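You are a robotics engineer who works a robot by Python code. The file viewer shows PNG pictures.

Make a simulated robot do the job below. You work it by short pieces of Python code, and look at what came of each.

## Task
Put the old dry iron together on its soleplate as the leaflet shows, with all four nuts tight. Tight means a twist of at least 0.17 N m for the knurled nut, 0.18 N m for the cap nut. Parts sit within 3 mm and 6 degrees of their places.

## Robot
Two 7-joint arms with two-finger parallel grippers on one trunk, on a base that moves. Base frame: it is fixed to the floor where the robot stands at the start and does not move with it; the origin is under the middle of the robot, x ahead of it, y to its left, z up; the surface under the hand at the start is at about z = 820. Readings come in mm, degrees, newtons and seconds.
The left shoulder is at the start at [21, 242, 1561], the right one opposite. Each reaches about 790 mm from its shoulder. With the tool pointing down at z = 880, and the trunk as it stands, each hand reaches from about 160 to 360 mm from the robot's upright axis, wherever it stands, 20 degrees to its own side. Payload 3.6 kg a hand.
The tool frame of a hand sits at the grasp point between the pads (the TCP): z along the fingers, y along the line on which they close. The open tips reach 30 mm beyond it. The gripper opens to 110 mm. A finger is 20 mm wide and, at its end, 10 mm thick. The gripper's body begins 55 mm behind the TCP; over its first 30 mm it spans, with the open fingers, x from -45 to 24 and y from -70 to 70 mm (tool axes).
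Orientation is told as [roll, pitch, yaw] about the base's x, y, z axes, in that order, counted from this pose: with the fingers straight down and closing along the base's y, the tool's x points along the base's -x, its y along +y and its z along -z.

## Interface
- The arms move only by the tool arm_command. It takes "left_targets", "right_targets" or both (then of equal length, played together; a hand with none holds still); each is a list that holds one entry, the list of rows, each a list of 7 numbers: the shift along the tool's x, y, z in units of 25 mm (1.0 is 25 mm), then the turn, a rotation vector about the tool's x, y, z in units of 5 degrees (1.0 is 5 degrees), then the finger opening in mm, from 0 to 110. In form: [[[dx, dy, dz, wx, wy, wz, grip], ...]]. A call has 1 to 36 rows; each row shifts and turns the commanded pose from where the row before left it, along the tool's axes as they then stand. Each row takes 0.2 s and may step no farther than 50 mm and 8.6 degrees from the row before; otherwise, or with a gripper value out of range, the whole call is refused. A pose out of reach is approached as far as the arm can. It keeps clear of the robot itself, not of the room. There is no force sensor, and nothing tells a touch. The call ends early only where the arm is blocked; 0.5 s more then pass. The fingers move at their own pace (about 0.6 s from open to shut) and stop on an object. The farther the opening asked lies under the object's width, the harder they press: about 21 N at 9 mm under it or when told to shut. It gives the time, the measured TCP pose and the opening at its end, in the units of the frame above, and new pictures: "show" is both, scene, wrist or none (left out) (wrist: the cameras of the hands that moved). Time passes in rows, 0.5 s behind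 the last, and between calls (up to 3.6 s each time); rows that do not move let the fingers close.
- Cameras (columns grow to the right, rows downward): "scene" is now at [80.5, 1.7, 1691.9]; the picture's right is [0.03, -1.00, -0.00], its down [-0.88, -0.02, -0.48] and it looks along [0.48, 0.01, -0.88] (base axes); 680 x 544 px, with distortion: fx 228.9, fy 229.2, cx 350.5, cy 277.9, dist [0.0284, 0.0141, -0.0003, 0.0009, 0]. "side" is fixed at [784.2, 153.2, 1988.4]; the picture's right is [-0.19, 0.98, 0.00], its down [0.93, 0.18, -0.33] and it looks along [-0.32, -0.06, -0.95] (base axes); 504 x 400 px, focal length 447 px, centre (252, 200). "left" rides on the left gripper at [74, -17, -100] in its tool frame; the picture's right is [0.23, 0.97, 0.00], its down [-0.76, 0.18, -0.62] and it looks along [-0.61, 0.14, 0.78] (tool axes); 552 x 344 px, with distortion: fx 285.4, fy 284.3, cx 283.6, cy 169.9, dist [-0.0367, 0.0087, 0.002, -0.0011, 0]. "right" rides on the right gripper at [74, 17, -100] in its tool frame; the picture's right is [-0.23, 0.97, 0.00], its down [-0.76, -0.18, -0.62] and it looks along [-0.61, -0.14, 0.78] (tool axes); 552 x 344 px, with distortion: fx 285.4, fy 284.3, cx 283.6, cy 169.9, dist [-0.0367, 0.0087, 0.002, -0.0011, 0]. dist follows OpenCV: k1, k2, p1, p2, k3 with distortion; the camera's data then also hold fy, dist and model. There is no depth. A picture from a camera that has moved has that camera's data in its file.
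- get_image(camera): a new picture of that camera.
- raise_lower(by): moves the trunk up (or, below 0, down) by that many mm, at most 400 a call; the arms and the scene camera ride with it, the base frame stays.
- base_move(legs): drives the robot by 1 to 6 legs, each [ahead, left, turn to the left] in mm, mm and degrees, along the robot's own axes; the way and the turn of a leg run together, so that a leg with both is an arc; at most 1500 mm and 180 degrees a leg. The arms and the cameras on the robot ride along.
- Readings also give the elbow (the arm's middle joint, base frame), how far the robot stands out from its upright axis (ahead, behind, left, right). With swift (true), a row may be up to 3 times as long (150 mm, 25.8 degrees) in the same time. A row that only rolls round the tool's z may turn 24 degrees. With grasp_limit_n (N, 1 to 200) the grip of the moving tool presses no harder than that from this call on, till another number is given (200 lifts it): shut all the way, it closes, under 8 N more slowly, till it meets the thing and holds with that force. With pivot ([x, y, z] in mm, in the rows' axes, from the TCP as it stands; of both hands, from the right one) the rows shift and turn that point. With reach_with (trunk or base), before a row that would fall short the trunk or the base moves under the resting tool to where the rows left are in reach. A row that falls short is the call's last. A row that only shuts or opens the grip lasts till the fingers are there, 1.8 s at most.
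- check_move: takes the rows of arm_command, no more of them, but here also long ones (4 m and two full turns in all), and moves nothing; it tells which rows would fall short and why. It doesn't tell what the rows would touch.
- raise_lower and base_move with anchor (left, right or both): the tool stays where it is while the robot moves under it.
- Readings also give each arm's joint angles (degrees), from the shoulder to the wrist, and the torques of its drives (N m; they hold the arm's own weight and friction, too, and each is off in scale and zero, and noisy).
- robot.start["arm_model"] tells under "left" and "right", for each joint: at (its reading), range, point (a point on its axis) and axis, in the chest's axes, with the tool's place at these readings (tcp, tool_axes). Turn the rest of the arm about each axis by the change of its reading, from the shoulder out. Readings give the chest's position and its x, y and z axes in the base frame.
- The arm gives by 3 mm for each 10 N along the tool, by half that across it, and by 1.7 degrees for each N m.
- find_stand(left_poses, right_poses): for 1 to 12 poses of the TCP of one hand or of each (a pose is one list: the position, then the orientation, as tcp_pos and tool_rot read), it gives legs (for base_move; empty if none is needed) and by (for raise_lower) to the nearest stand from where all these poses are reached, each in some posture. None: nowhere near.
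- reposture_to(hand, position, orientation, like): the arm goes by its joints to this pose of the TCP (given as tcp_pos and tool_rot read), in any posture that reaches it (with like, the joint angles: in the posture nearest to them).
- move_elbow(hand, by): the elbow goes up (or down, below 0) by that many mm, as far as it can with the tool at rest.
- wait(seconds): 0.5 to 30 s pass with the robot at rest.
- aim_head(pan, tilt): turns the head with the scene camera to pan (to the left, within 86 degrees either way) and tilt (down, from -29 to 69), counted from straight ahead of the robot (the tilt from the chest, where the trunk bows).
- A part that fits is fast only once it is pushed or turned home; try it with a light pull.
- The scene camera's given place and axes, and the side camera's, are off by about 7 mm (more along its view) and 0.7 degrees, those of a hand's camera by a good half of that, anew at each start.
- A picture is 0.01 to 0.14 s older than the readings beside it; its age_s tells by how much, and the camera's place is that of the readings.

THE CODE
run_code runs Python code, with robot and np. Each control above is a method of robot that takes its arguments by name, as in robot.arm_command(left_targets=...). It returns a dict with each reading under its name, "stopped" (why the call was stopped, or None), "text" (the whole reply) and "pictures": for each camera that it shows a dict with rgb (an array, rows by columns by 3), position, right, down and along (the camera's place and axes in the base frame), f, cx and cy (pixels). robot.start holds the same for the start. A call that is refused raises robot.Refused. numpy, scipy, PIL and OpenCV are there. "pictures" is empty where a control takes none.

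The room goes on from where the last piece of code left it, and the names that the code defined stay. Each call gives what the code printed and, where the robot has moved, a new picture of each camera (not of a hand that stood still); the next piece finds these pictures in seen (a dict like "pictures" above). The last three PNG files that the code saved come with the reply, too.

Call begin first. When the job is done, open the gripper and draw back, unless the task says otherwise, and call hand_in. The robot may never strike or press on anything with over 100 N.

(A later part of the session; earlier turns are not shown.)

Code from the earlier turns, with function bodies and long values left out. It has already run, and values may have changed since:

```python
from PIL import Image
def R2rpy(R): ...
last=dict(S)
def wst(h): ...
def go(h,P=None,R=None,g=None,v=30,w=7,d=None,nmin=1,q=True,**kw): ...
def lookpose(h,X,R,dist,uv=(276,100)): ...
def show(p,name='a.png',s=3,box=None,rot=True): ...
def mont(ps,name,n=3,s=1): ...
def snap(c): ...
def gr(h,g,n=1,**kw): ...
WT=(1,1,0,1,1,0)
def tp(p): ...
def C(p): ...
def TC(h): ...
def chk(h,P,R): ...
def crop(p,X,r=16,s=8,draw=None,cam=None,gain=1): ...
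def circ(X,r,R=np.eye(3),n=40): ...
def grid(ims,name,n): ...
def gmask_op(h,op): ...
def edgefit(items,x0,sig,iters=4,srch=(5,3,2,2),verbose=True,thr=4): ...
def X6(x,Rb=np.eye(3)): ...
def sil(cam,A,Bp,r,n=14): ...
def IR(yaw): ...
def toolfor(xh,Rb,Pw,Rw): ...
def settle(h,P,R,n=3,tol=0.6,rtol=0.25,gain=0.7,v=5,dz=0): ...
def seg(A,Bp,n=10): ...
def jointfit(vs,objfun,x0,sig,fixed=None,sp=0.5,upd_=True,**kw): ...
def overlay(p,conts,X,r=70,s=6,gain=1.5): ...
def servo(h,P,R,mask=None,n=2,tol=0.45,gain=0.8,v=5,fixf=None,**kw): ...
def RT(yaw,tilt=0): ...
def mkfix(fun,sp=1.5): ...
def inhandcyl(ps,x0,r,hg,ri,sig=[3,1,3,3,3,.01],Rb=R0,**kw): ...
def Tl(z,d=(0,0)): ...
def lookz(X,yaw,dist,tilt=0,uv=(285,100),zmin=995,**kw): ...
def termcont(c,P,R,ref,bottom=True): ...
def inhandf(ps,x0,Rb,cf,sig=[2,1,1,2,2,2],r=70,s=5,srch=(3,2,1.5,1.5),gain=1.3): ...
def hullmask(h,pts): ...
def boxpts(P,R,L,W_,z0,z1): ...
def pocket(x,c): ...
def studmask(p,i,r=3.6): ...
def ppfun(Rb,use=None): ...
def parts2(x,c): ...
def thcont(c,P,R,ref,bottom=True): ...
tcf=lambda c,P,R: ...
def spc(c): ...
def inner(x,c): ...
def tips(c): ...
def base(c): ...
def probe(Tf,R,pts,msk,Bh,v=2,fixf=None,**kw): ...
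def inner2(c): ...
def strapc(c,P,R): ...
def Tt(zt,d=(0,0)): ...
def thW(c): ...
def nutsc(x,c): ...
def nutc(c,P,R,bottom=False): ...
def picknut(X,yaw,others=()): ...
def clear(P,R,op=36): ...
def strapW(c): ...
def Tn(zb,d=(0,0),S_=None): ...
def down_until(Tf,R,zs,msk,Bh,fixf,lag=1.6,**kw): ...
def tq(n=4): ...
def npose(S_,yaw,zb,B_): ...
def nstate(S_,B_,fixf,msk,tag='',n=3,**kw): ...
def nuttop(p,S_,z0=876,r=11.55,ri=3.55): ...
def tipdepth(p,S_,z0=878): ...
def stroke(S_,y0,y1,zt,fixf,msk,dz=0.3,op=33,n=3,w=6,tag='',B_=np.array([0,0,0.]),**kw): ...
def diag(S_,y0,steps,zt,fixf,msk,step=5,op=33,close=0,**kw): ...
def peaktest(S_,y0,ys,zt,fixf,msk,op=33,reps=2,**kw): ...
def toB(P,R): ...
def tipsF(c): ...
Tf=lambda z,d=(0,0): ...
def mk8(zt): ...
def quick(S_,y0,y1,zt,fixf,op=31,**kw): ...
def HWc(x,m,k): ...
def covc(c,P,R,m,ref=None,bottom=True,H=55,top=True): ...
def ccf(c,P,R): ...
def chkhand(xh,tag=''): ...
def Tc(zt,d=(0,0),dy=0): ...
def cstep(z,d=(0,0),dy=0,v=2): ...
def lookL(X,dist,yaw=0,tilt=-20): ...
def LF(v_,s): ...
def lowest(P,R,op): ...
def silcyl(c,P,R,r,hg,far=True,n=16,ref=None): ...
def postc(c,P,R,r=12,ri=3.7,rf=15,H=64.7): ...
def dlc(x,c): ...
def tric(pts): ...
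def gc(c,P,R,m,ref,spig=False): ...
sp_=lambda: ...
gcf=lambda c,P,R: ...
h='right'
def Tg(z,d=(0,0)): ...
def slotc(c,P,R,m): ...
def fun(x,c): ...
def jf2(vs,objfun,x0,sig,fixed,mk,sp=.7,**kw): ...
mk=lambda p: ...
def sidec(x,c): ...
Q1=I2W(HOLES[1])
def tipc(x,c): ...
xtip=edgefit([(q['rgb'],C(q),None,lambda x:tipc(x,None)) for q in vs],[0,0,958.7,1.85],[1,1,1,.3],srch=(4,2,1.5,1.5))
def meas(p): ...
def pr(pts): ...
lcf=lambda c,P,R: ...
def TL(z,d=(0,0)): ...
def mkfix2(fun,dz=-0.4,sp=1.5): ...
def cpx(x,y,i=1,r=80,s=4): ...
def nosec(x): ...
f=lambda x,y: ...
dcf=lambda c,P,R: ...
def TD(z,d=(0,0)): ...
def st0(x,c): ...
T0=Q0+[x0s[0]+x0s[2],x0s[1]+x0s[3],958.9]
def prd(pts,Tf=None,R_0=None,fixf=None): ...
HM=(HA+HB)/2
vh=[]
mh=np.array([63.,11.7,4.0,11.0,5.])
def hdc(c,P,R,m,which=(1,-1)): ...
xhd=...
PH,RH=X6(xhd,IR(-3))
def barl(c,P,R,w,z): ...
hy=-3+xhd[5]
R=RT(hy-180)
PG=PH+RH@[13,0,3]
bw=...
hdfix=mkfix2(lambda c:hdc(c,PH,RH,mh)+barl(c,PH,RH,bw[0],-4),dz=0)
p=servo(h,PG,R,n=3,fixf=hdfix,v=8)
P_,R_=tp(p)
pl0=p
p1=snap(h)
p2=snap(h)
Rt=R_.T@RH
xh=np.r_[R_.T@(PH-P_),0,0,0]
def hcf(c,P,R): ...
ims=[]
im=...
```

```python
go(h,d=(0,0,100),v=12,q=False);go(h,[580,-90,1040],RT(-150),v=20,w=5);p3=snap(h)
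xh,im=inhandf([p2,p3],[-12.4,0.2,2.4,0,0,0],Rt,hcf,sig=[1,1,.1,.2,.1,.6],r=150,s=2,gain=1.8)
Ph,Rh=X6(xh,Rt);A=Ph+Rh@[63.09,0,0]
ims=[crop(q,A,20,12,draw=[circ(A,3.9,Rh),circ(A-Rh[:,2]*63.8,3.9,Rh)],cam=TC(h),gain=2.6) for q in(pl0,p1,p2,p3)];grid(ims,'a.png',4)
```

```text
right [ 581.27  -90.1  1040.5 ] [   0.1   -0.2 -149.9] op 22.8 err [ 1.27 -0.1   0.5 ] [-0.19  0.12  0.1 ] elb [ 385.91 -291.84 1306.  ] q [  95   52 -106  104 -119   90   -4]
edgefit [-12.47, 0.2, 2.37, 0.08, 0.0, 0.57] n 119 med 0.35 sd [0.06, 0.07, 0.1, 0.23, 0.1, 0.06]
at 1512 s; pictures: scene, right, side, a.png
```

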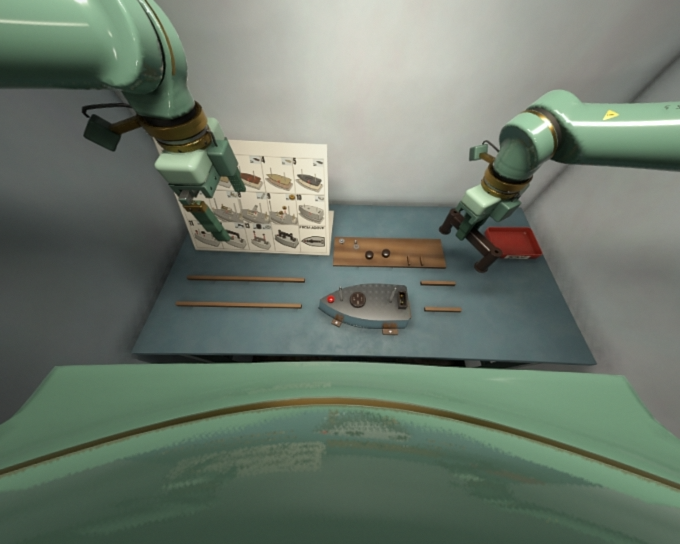

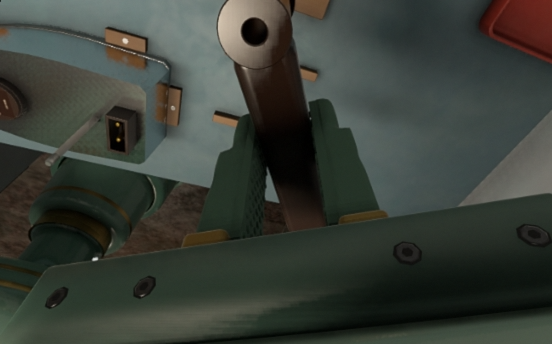

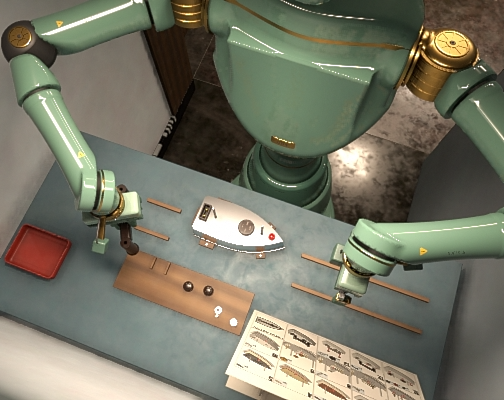

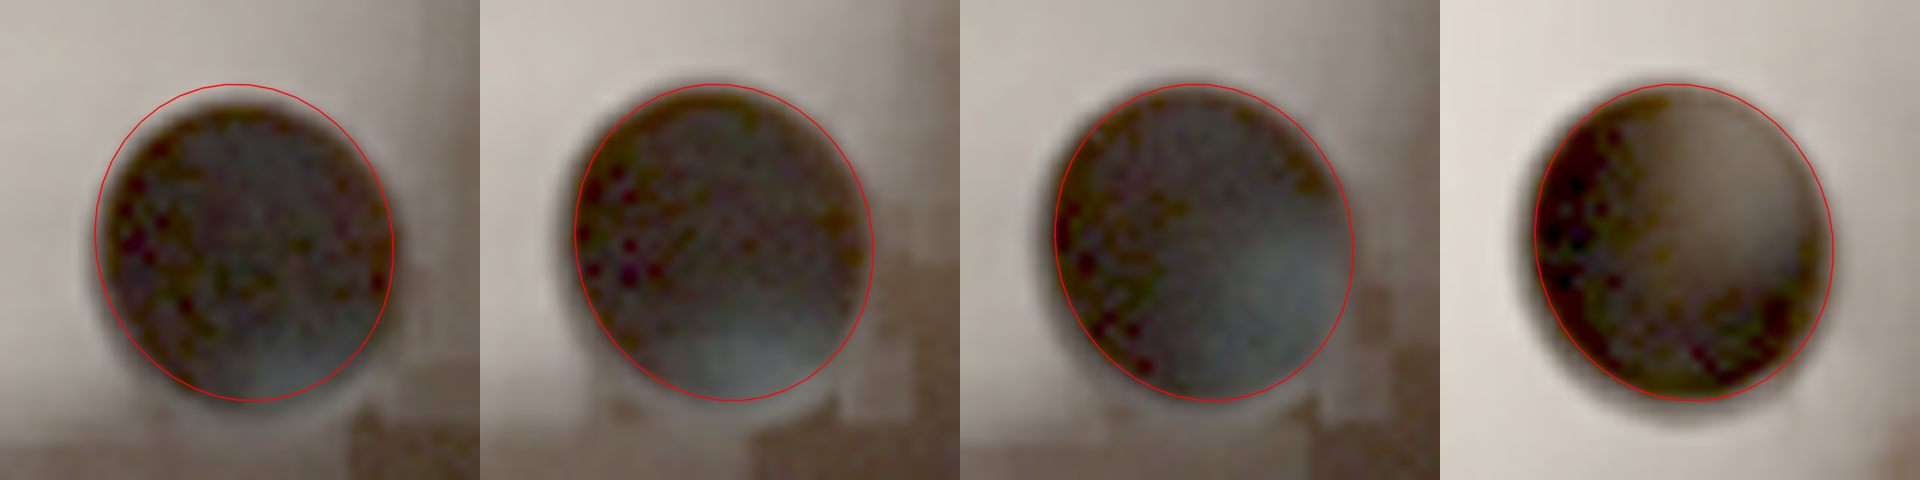

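```python
HH=63.8
S0=T0.copy();S1=np.r_[Q1[:2]+xtip[:2],958.9];print(S0,S1)
def hpose(z,d=(0,0),dy=0):
    ax=S0-S1;yw=np.degrees(np.arctan2(ax[1],ax[0]))+dy
    return toolfor(xh,Rt,np.r_[(S0+S1)[:2]/2+d,958.9+HH+z],IR(yw))
P,R=hpose(20);print(P,R2rpy(R),clear(P,R,23),chk(h,P,R)['text'])
vs=[]
for z,d in((30,(38,-45)),(22,(38,25)),(22,(-36,35)),(22,(-36,-45))):
    go(h,*hpose(z,d),v=20,w=5,q=False);vs.append(snap(h))
mont(vs,'b.png',2,1.7)
ims=[crop(q,S,16,12,draw=[circ(S,1.95)],gain=1.8) for S in(S0,S1) for q in vs];grid(ims,'a.png',4)
```

```text
[466.15 194.75 958.9 ] [465.06  69.08 958.9 ]
[ 465.44  144.38 1045.07] [ -0.06  -0.02 -90.14] 83.3 every row is in reach
at 1519 s; pictures: scene, right, side, b.png, a.png
```

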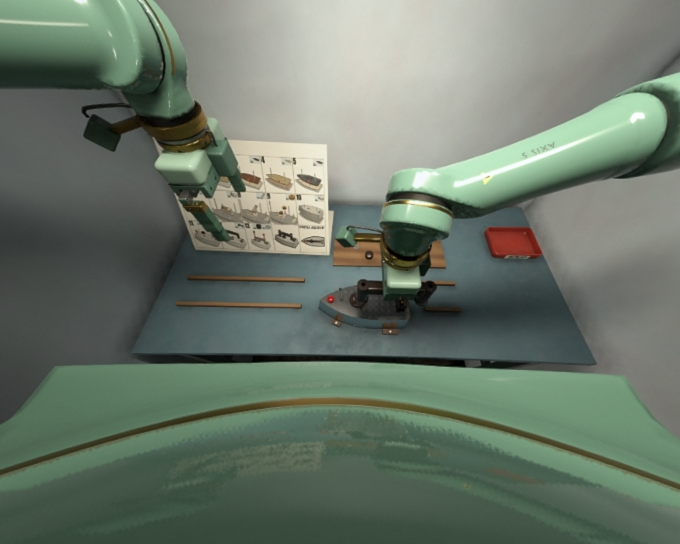

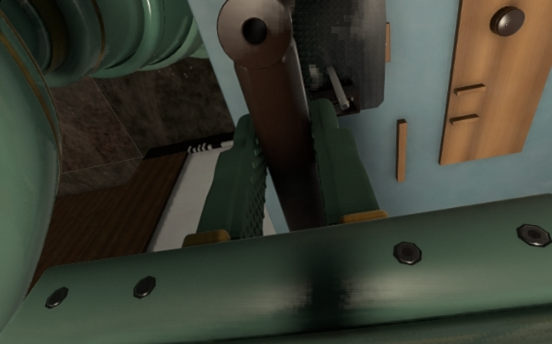

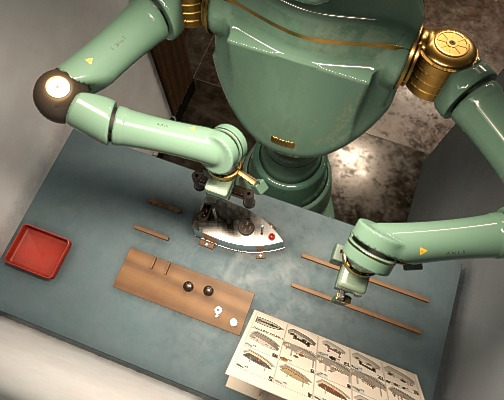

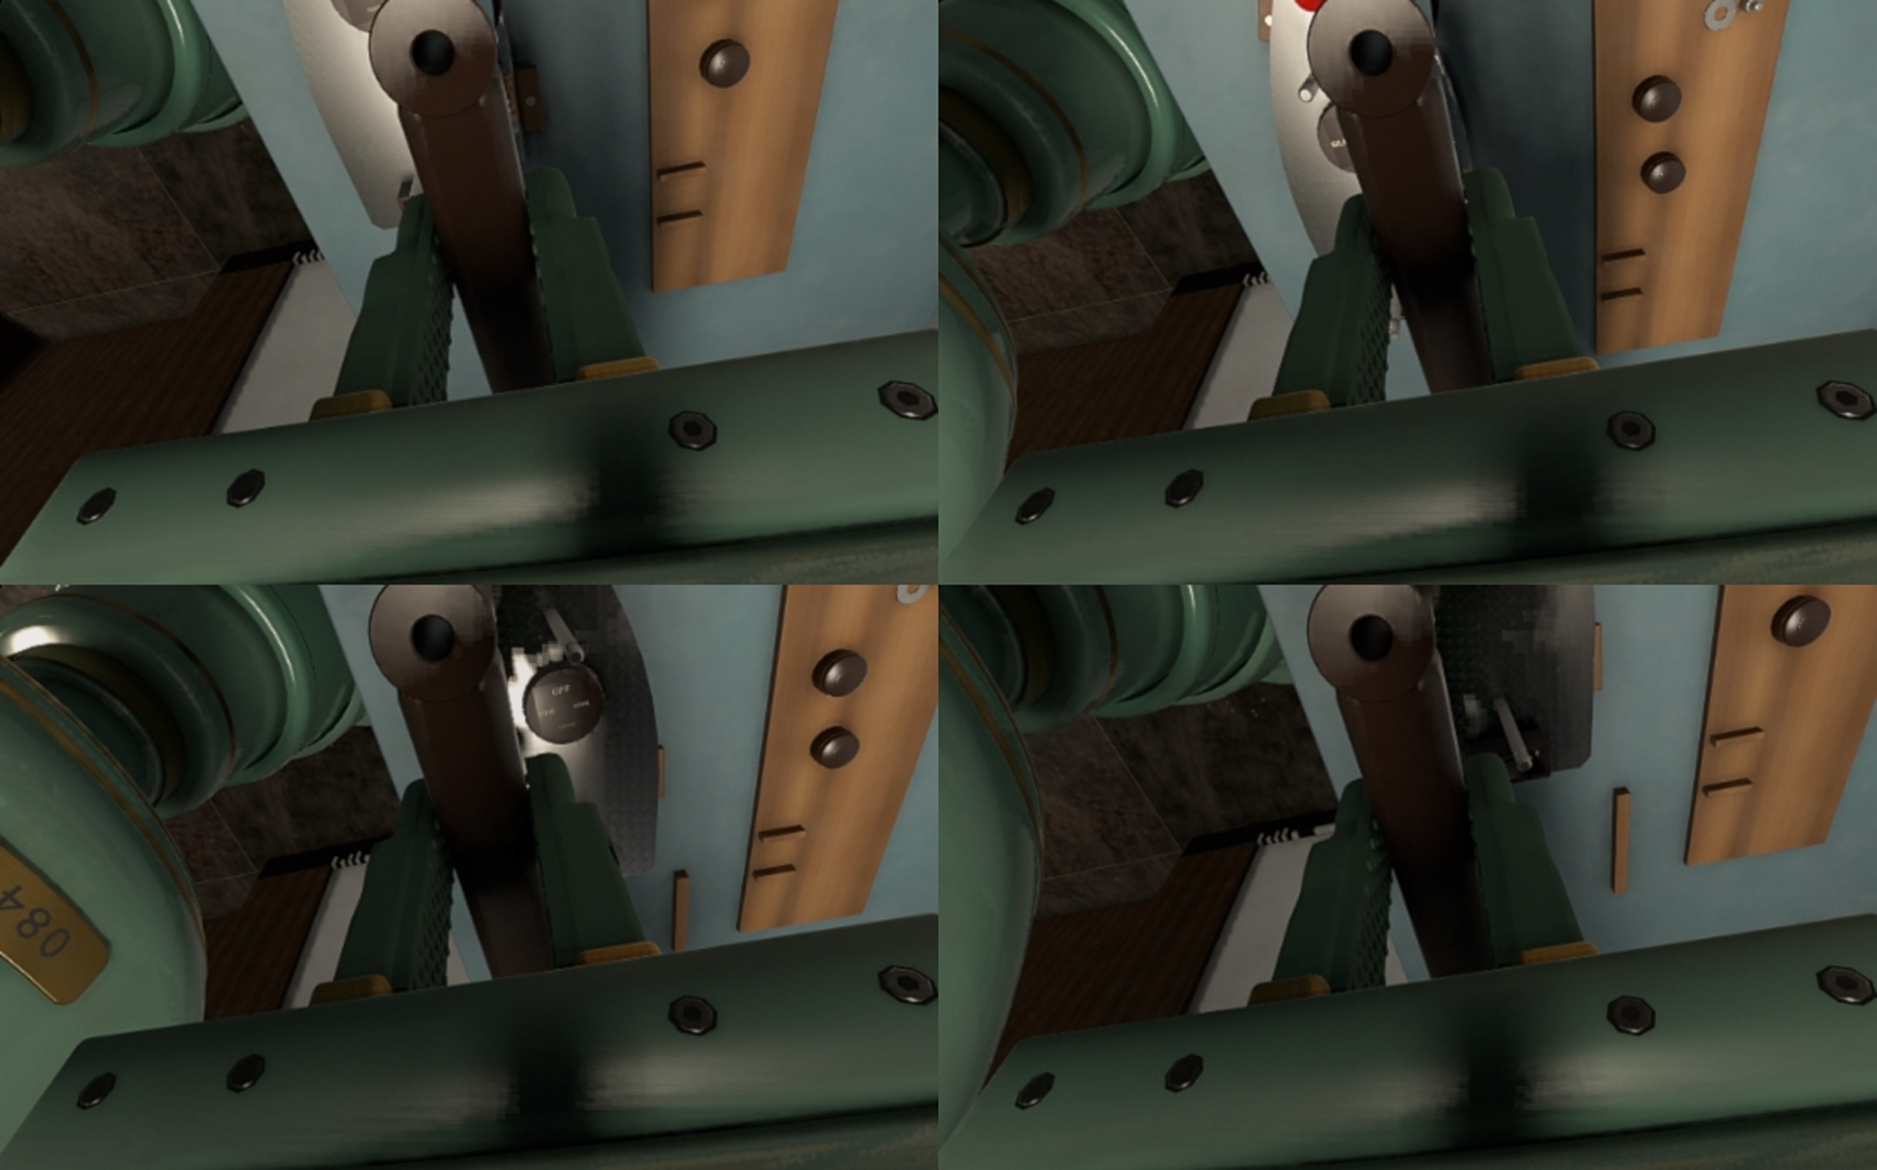

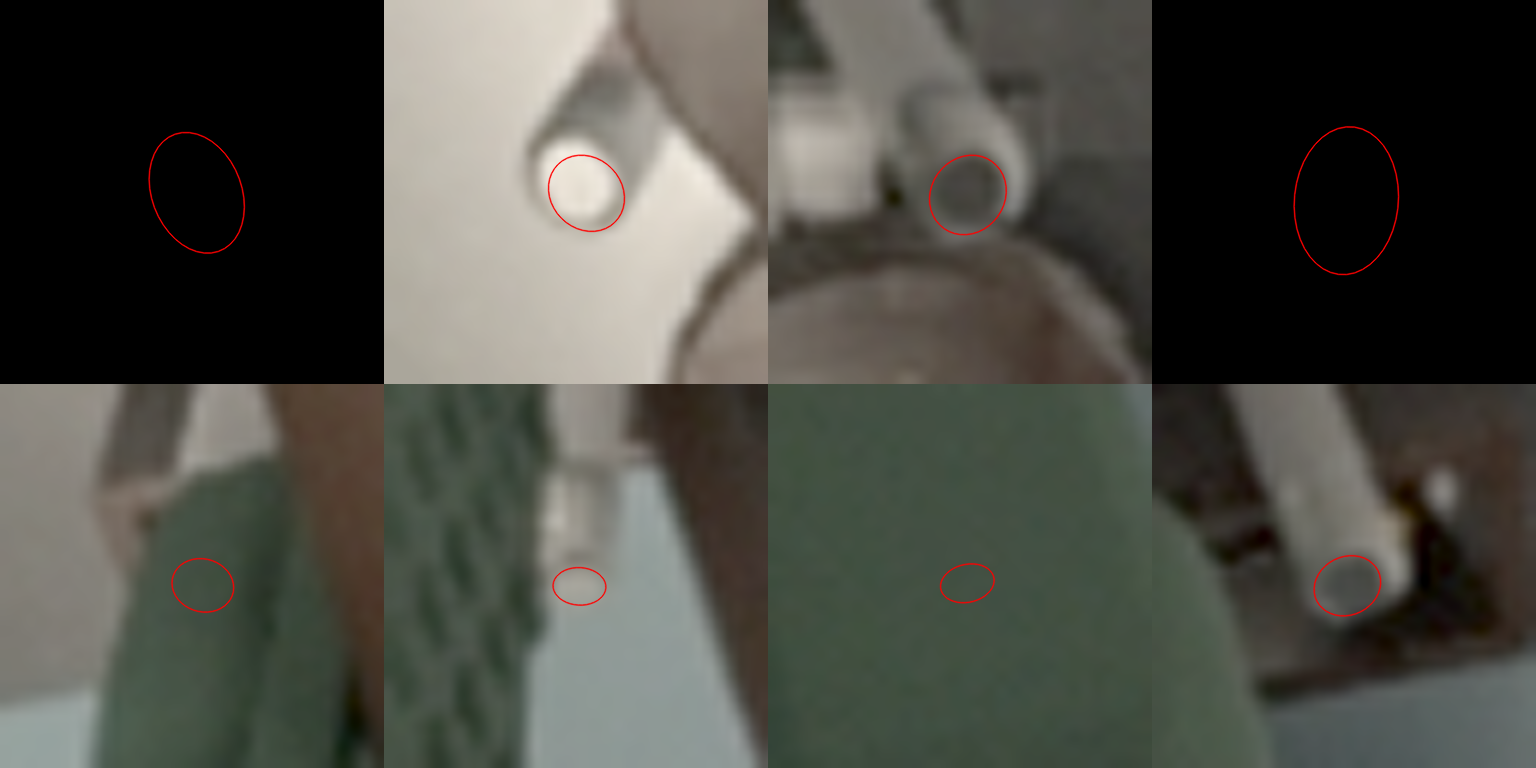

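```python
S0=S0+[-.2,.2,0]
go(h,*hpose(20),v=15,q=False)
P,R=hpose(6);p=settle(h,P,R,n=4,tol=.6,rtol=.3)
def hp(zs,d=(0,0),v=2):
    for z in zs:
        P,R=hpose(z,d);go(h,P,R,v=v,q=False);p=snap(h);P_,R_=tp(p);Ph,Rh=X6(xh,Rt)
        e=[(P_+R_@(Ph+Rh@[s*63,0,-HH])-S).round(1).tolist() for s,S in((1,S0),(-1,S1))]
        print(z,e,last['right_joint torques'])
        if P_[2]-P[2]>2:break
    return p
p=hp([3,1,-1,-3,-6])
x,im=inhandf([p],xh,Rt,hcf,sig=[1,1,.5,.2,.5,.6],r=150,s=2,gain=1.8);show(p,'a.png',2)
```

```text
settle [0.64, -1.66, -0.57] [-0.22, 0.15, 0.25]
 settle [-0.5, 1.22, 1.69] [-0.16, 0.17, 0.23]
 settle [-0.53, -0.5, 0.3] [-0.14, -0.27, -0.26]
3 [[1.0, -0.4, 2.3], [0.4, -0.6, 2.5]] [13.7, -1.92, 7.14, 0.61, -0.04, -0.24, -0.11]
1 [[1.0, 0.1, -0.2], [0.3, -0.0, 0.0]] [13.86, -1.56, 6.46, 0.67, -0.19, -0.22, -0.09]
-1 [[0.7, 0.9, -1.7], [0.1, 0.8, -1.5]] [14.07, -1.77, 6.86, 0.84, -0.14, -0.1, -0.02]
-3 [[0.1, 0.4, -4.1], [-0.5, 0.3, -3.9]] [14.05, -1.73, 6.57, 0.36, -0.09, -0.21, -0.03]
-6 [[0.0, -0.1, -7.6], [-0.3, -0.2, -7.5]] [14.14, -0.97, 6.67, 1.33, 0.02, 0.01, -0.06]
edgefit [-12.04, 0.64, 0.48, 0.1, -0.04, 0.25] n 64 med 0.22 sd [0.08, 0.16, 0.6, 0.2, 0.48, 0.14]
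at 1526 s; pictures: scene, right, side, a.png
```

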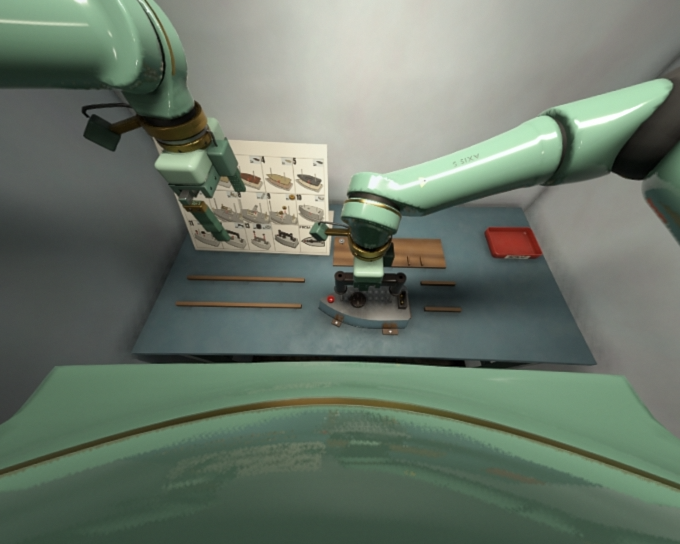

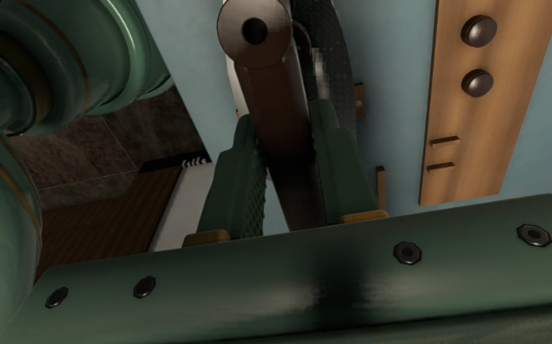

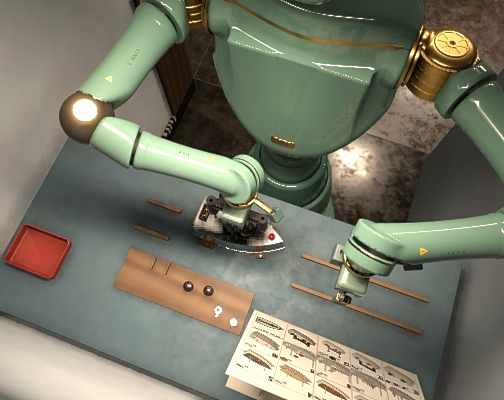

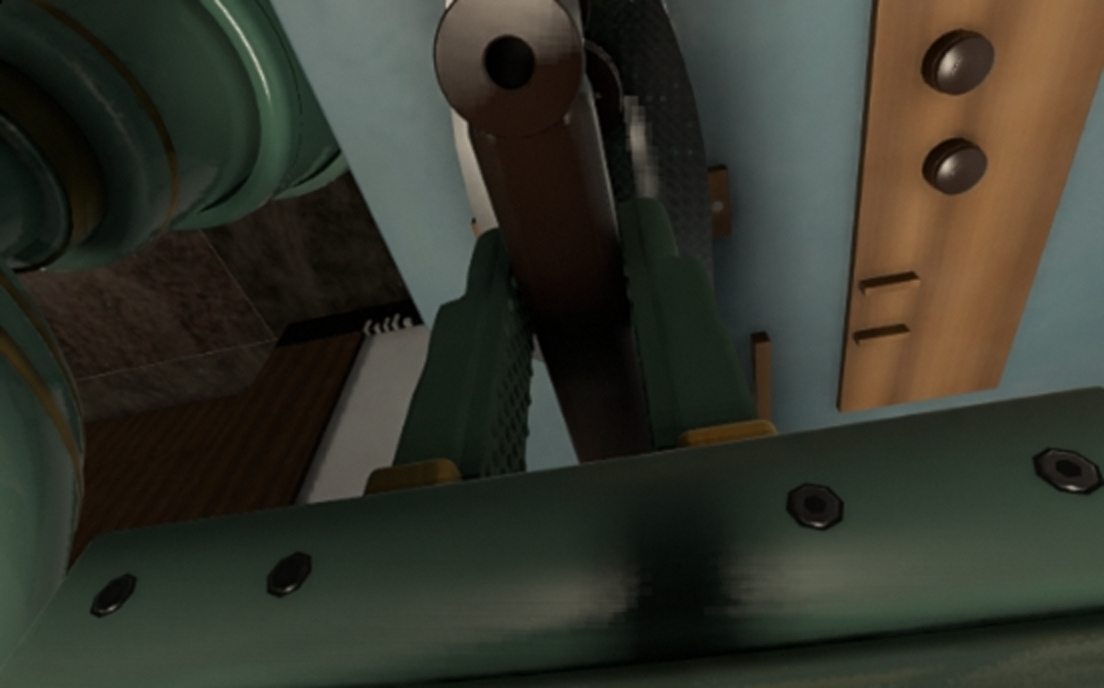

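```python
p=hp([-11,-17,-24,-32,-40,-48,-55,-61,-66,-70,-72.5,-74.5,-76,-77.5],v=4)
x,im=inhandf([p],xh,Rt,hcf,sig=[1,1,.5,.2,.5,.6],r=150,s=2,gain=1.8);show(p,'a.png',2)
```

```text
-11 [[0.7, -0.4, -10.8], [-0.1, -0.5, -9.2]] [13.37, -1.6, 5.52, 0.95, -0.34, -0.24, -0.09]
-17 [[1.2, 1.6, -15.3], [0.2, 1.5, -14.1]] [11.04, 0.89, 2.36, 0.17, -0.36, 0.4, -0.14]
edgefit [-11.57, 0.02, 2.24, 0.1, -0.06, 0.92] n 60 med 0.39 sd [0.09, 0.13, 0.4, 0.2, 0.41, 0.12]
at 1527 s; pictures: scene, right, side, a.png
```

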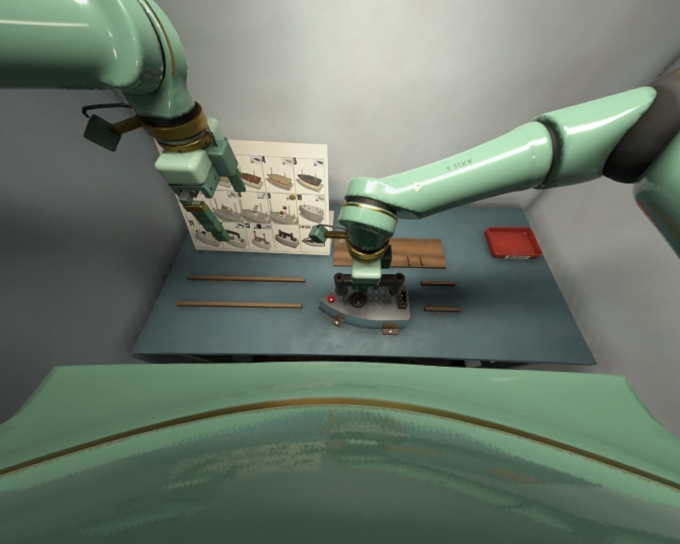

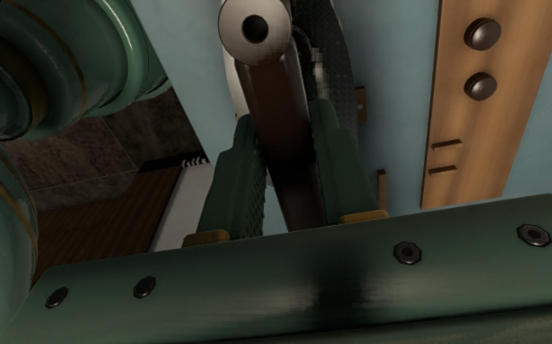

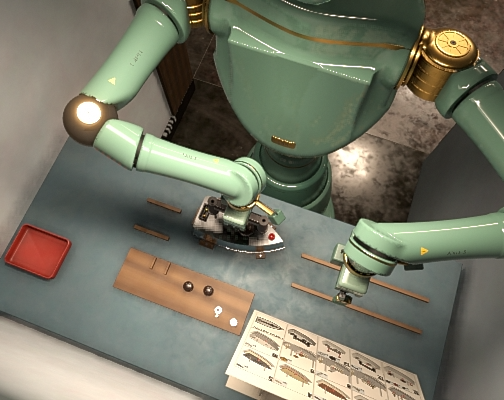

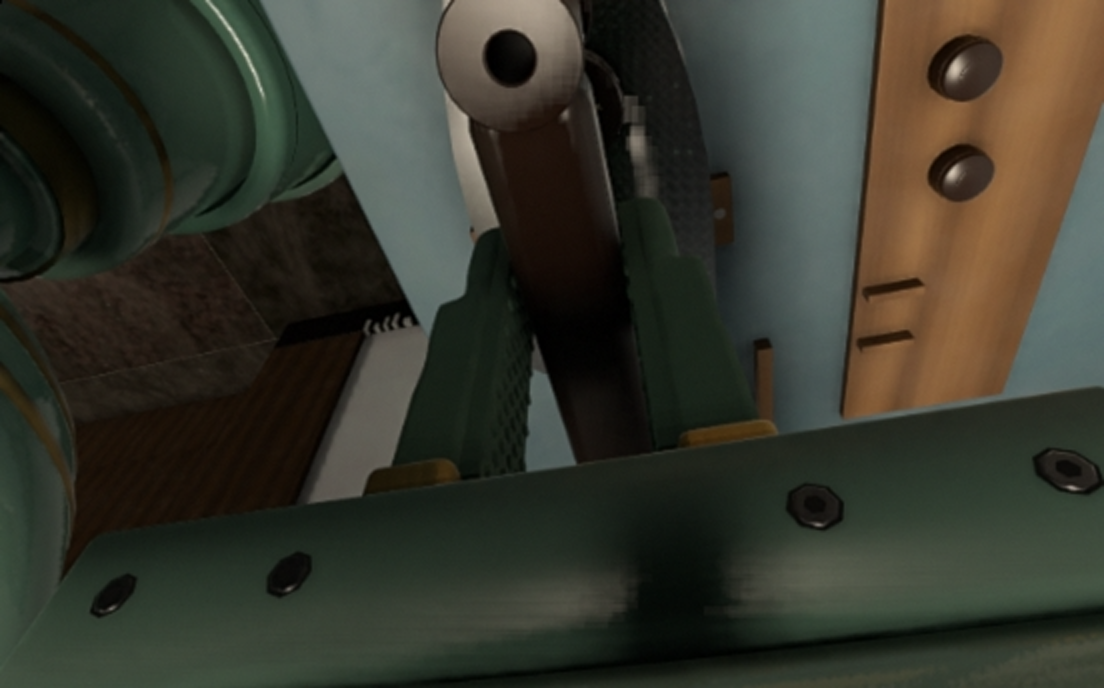

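```python
p=hp([-13])
xq,im=inhandf([p],xh,Rt,hcf,sig=[2,1,2,.2,5,.6],r=150,s=2,gain=1.8)
xq3,im=inhandf([p3],xh,Rt,hcf,sig=[2,1,2,.2,5,.6],r=150,s=2,gain=1.8)
sc=snap('scene');sd=snap('side')
ims=[crop(sc,(S0+S1)/2+[0,0,20],50,9,cam=sc,gain=1.8),crop(sd,(S0+S1)/2+[0,0,20],50,9,cam=sd,gain=1.8)];grid(ims,'a.png',2)
wst('left')
for yaw,tl,X in((-140,-35,S1),(-120,-35,S1),(-60,-35,S1)):
    for dist in(300,340):
        R_l=RT(yaw,tl);P_l=lookpose('left',X,R_l,dist,(284,110));print(yaw,tl,dist,P_l,lowest(P_l,R_l,110)[1:],chk('left',P_l,R_l)['text'][:150])
```

```text
-13 [[1.0, 1.5, -12.9], [0.6, 1.4, -13.7]] [13.9, 0.44, 5.57, 0.59, -0.13, 0.5, 0.0]
edgefit [-11.74, 0.37, 0.49, 0.07, -3.51, 0.17] n 61 med 0.26 sd [0.13, 0.33, 1.37, 0.2, 1.39, 0.32]
edgefit [-12.42, 0.49, 0.87, 0.11, -1.39, 0.33] n 58 med 0.32 sd [0.11, 0.27, 1.14, 0.2, 1.19, 0.27]
left [ 538.79  391.34 1138.7 ] [ -0.3  -0.2 -89.9] op 110.0 err [-1.53 -0.55 -0.4 ] [0. 0. 0.] elb [ 390.92  643.02 1333.  ] q [ 101   50  -95  116  129 -108    9]
-140 -35 300 [ 565.89  171.76 1063.7 ] (array([ 498.,   98., 1032.]), array([ 710.,  275., 1171.])) every row is in reach
-140 -35 340 [ 589.93  197.29 1082.93] (array([ 522.,  123., 1051.]), array([ 734.,  301., 1191.])) every row is in reach
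-120 -35 300 [ 524.7   200.05 1063.7 ] (array([ 447.,  140., 1032.]), array([ 636.,  338., 1171.])) every row is in reach
-120 -35 340 [ 538.55  232.27 1082.93] (array([ 461.,  172., 1051.]), array([ 649.,  370., 1191.])) every row is in reach
-60 -35 300 [ 381.45  186.21 1063.7 ] (array([ 282.,  126., 1032.]), array([ 459.,  341., 1171.])) left hand would fall short: row 6, 7 (row 6: joint 4 at its end (1 is at the shoulder); short by 29.0 mm and 5.0 degrees; the last pose is in reach wi
-60 -35 340 [ 360.48  214.32 1082.93] (array([ 261.,  154., 1051.]), array([ 438.,  369., 1191.])) left hand would fall short: row 5, 6, 7 (row 5: joint 4 at its end (1 is at the shoulder); short by 28.0 mm and 5.0 degrees; the last pose is in reach
at 1528 s; pictures: scene, side, a.png
```

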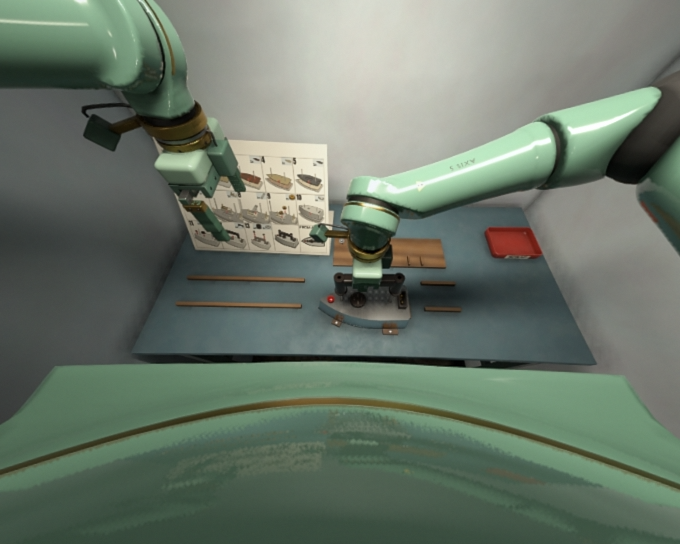

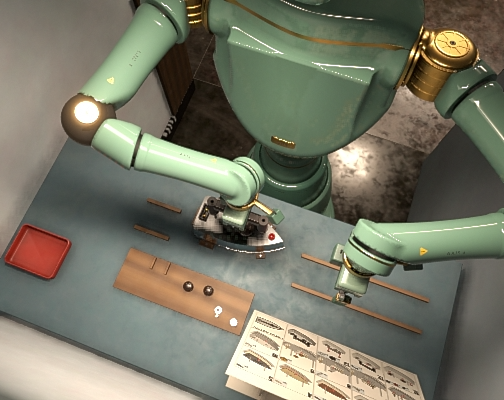

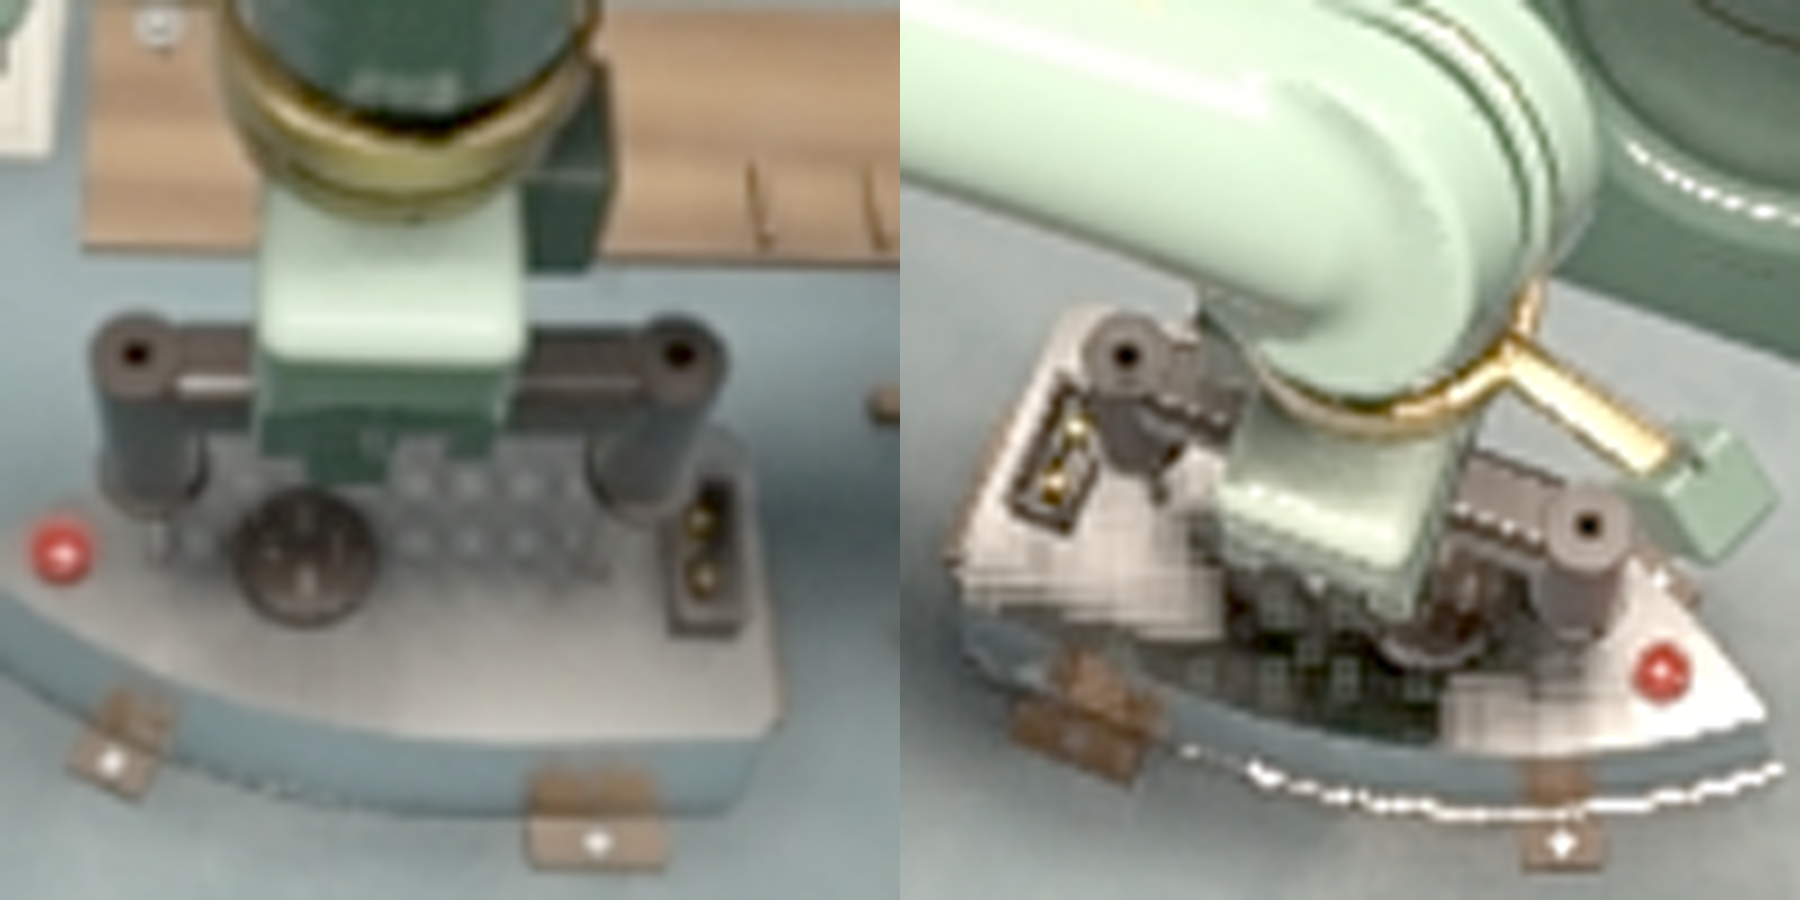

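```python
Xm=(S0+S1)/2+[0,0,5]
R_l=RT(-158,-35);P_l=lookpose('left',Xm,R_l,345,(284,95));print(P_l,lowest(P_l,R_l,110)[1:],chk('left',P_l,R_l)['text'][:250])
go('left',[620,330,1140],RT(-125,-15),v=25)
go('left',P_l,R_l,v=20)
pl=snap('left');show(pl,'a.png',3)
```

```text
[ 621.45  211.11 1105.06] (array([ 569.,  132., 1074.]), array([ 781.,  305., 1213.])) every row is in reach
left [ 619.6   330.05 1140.9 ] [  -0.1  -15.2 -125.2] op 110.0 err [-0.4   0.05  0.9 ] [-0.11  0.19 -0.23] elb [ 443.69  572.17 1300.2 ] q [  91   35  -83   86  138 -111  -38]
left [ 619.17  210.68 1105.3 ] [   0.   -35.1 -158.2] op 110.0 err [-2.27 -0.43  0.24] [-0.04  0.09 -0.2 ] elb [ 481.86  416.05 1271.1 ] q [  85    5  -82   46  160 -133  -64]
at 1532 s; pictures: scene, left, side, a.png
```

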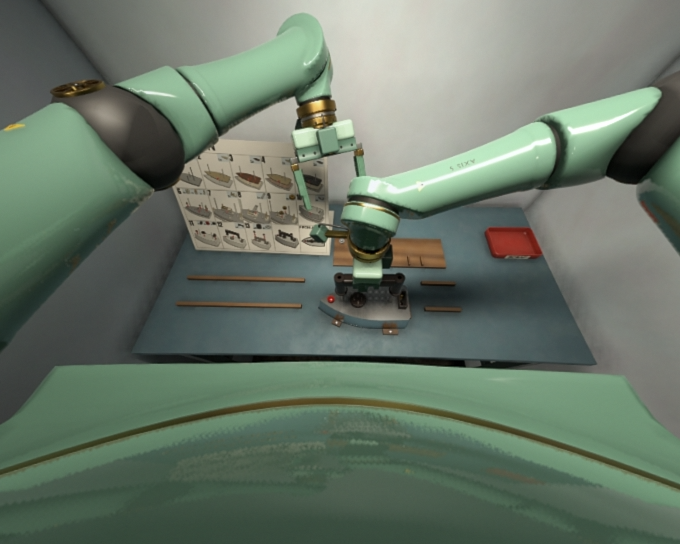

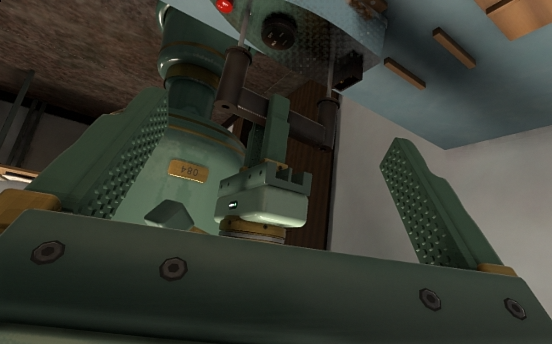

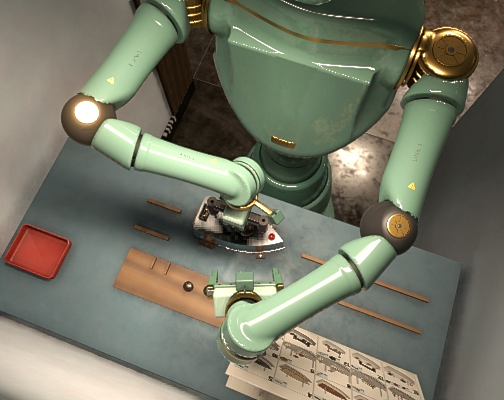

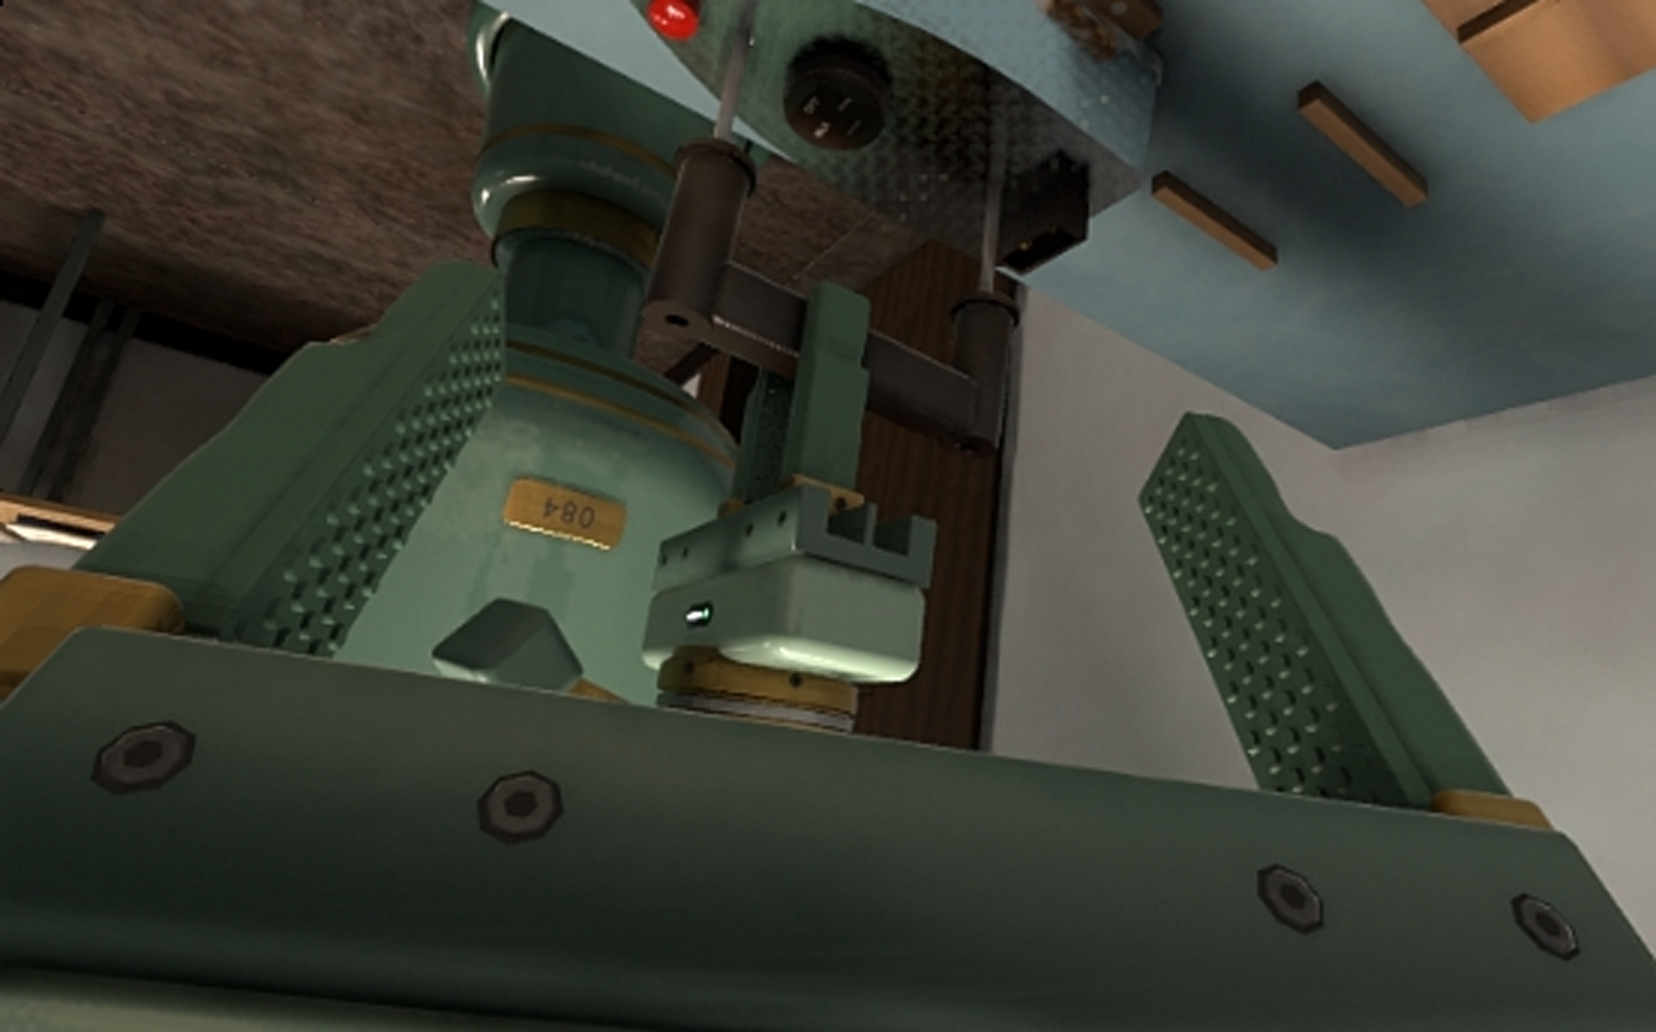

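```python
def hfull(c,P,R,ref=None):
    o=[]
    for s in(1,-1):
        Q=P+R@[s*63.05,0,0];d=c['position']-Q;a0=np.arctan2(d[1],d[0]);a=a0+np.linspace(-1.45,1.45,14)
        o+=[(circ(Q,3.9,R,14)[:-1],None),(circ(Q,11.85,R,24)[:-1],None)]+sil(c,Q-R[:,2]*26,Q-R[:,2]*55,11.85,10)
        ring=np.c_[np.cos(a),np.sin(a),0*a]
        o+=[(Q-R[:,2]*HH+14.7*ring,None)]
    return o
def studs2(c,zhi=935):
    o=[]
    for S in(S0,S1):o+=sil(c,np.r_[S[:2],890],np.r_[S[:2],zhi],2.83,14)
    return o+silcyl(c,np.r_[465.2,152.8,894.6],np.eye(3),20.74,9.3,n=20)
def lview(zhi=935,show_=True):
    pl=snap('left');pr_=snap('right');c=C(pl);m=gmask_op('left',110)
    fx=studs2(c,zhi);d=edgefit([(pl['rgb'],c,m,lambda x:[(a-x,po) for a,po in fx])],np.zeros(3),[2]*3,srch=(5,3,2,1.5),verbose=False)
    P,R=tp(pl);pl['tp',WT]=(P+d,R);c=C(pl)
    P_,R_=tp(pr_);Ph,Rh=X6(xh,Rt);P0=P_+R_@Ph;R0=R_@Rh
    x=edgefit([(pl['rgb'],c,m,lambda x:hfull(c,*X6(x,R0)))],np.r_[P0,0,0,0],[1,1.5,1.5,3,.5,.5],srch=(5,3,2,1.5),verbose=False)
    P1,R1=X6(x,R0)
    print('cam',d.round(1),'dP',(P1-P0).round(1),'drot',x[3:].round(2),'up',R1[:,2].round(3).tolist())
    for s,S in((1,S0),(-1,S1)):print('  foot',(P1+R1@[s*63.05,0,-HH]-S).round(1),'top',(P1+R1@[s*63.05,0,0]-S).round(1))
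    if show_:Image.fromarray(crop(pl,P1-[0,0,45],95,9,draw=[a for a,_ in hfull(c,P1,R1)+studs2(c,zhi)],gain=2)).save('a.png')
    return P1,R1,P_,R_
o=lview()
```

```text
cam [-0.7 -0.3  0.1] dP [ 0.1  0.1 -0.6] drot [-2.69  1.34  1.35] up [0.018, 0.042, 0.999]
  foot [ -1.9  -1.5 -16.5] top [-0.7  1.2 47.2]
  foot [  0.8  -1.6 -11.3] top [ 2.   1.1 52.5]
at 1532 s; pictures: a.png
```

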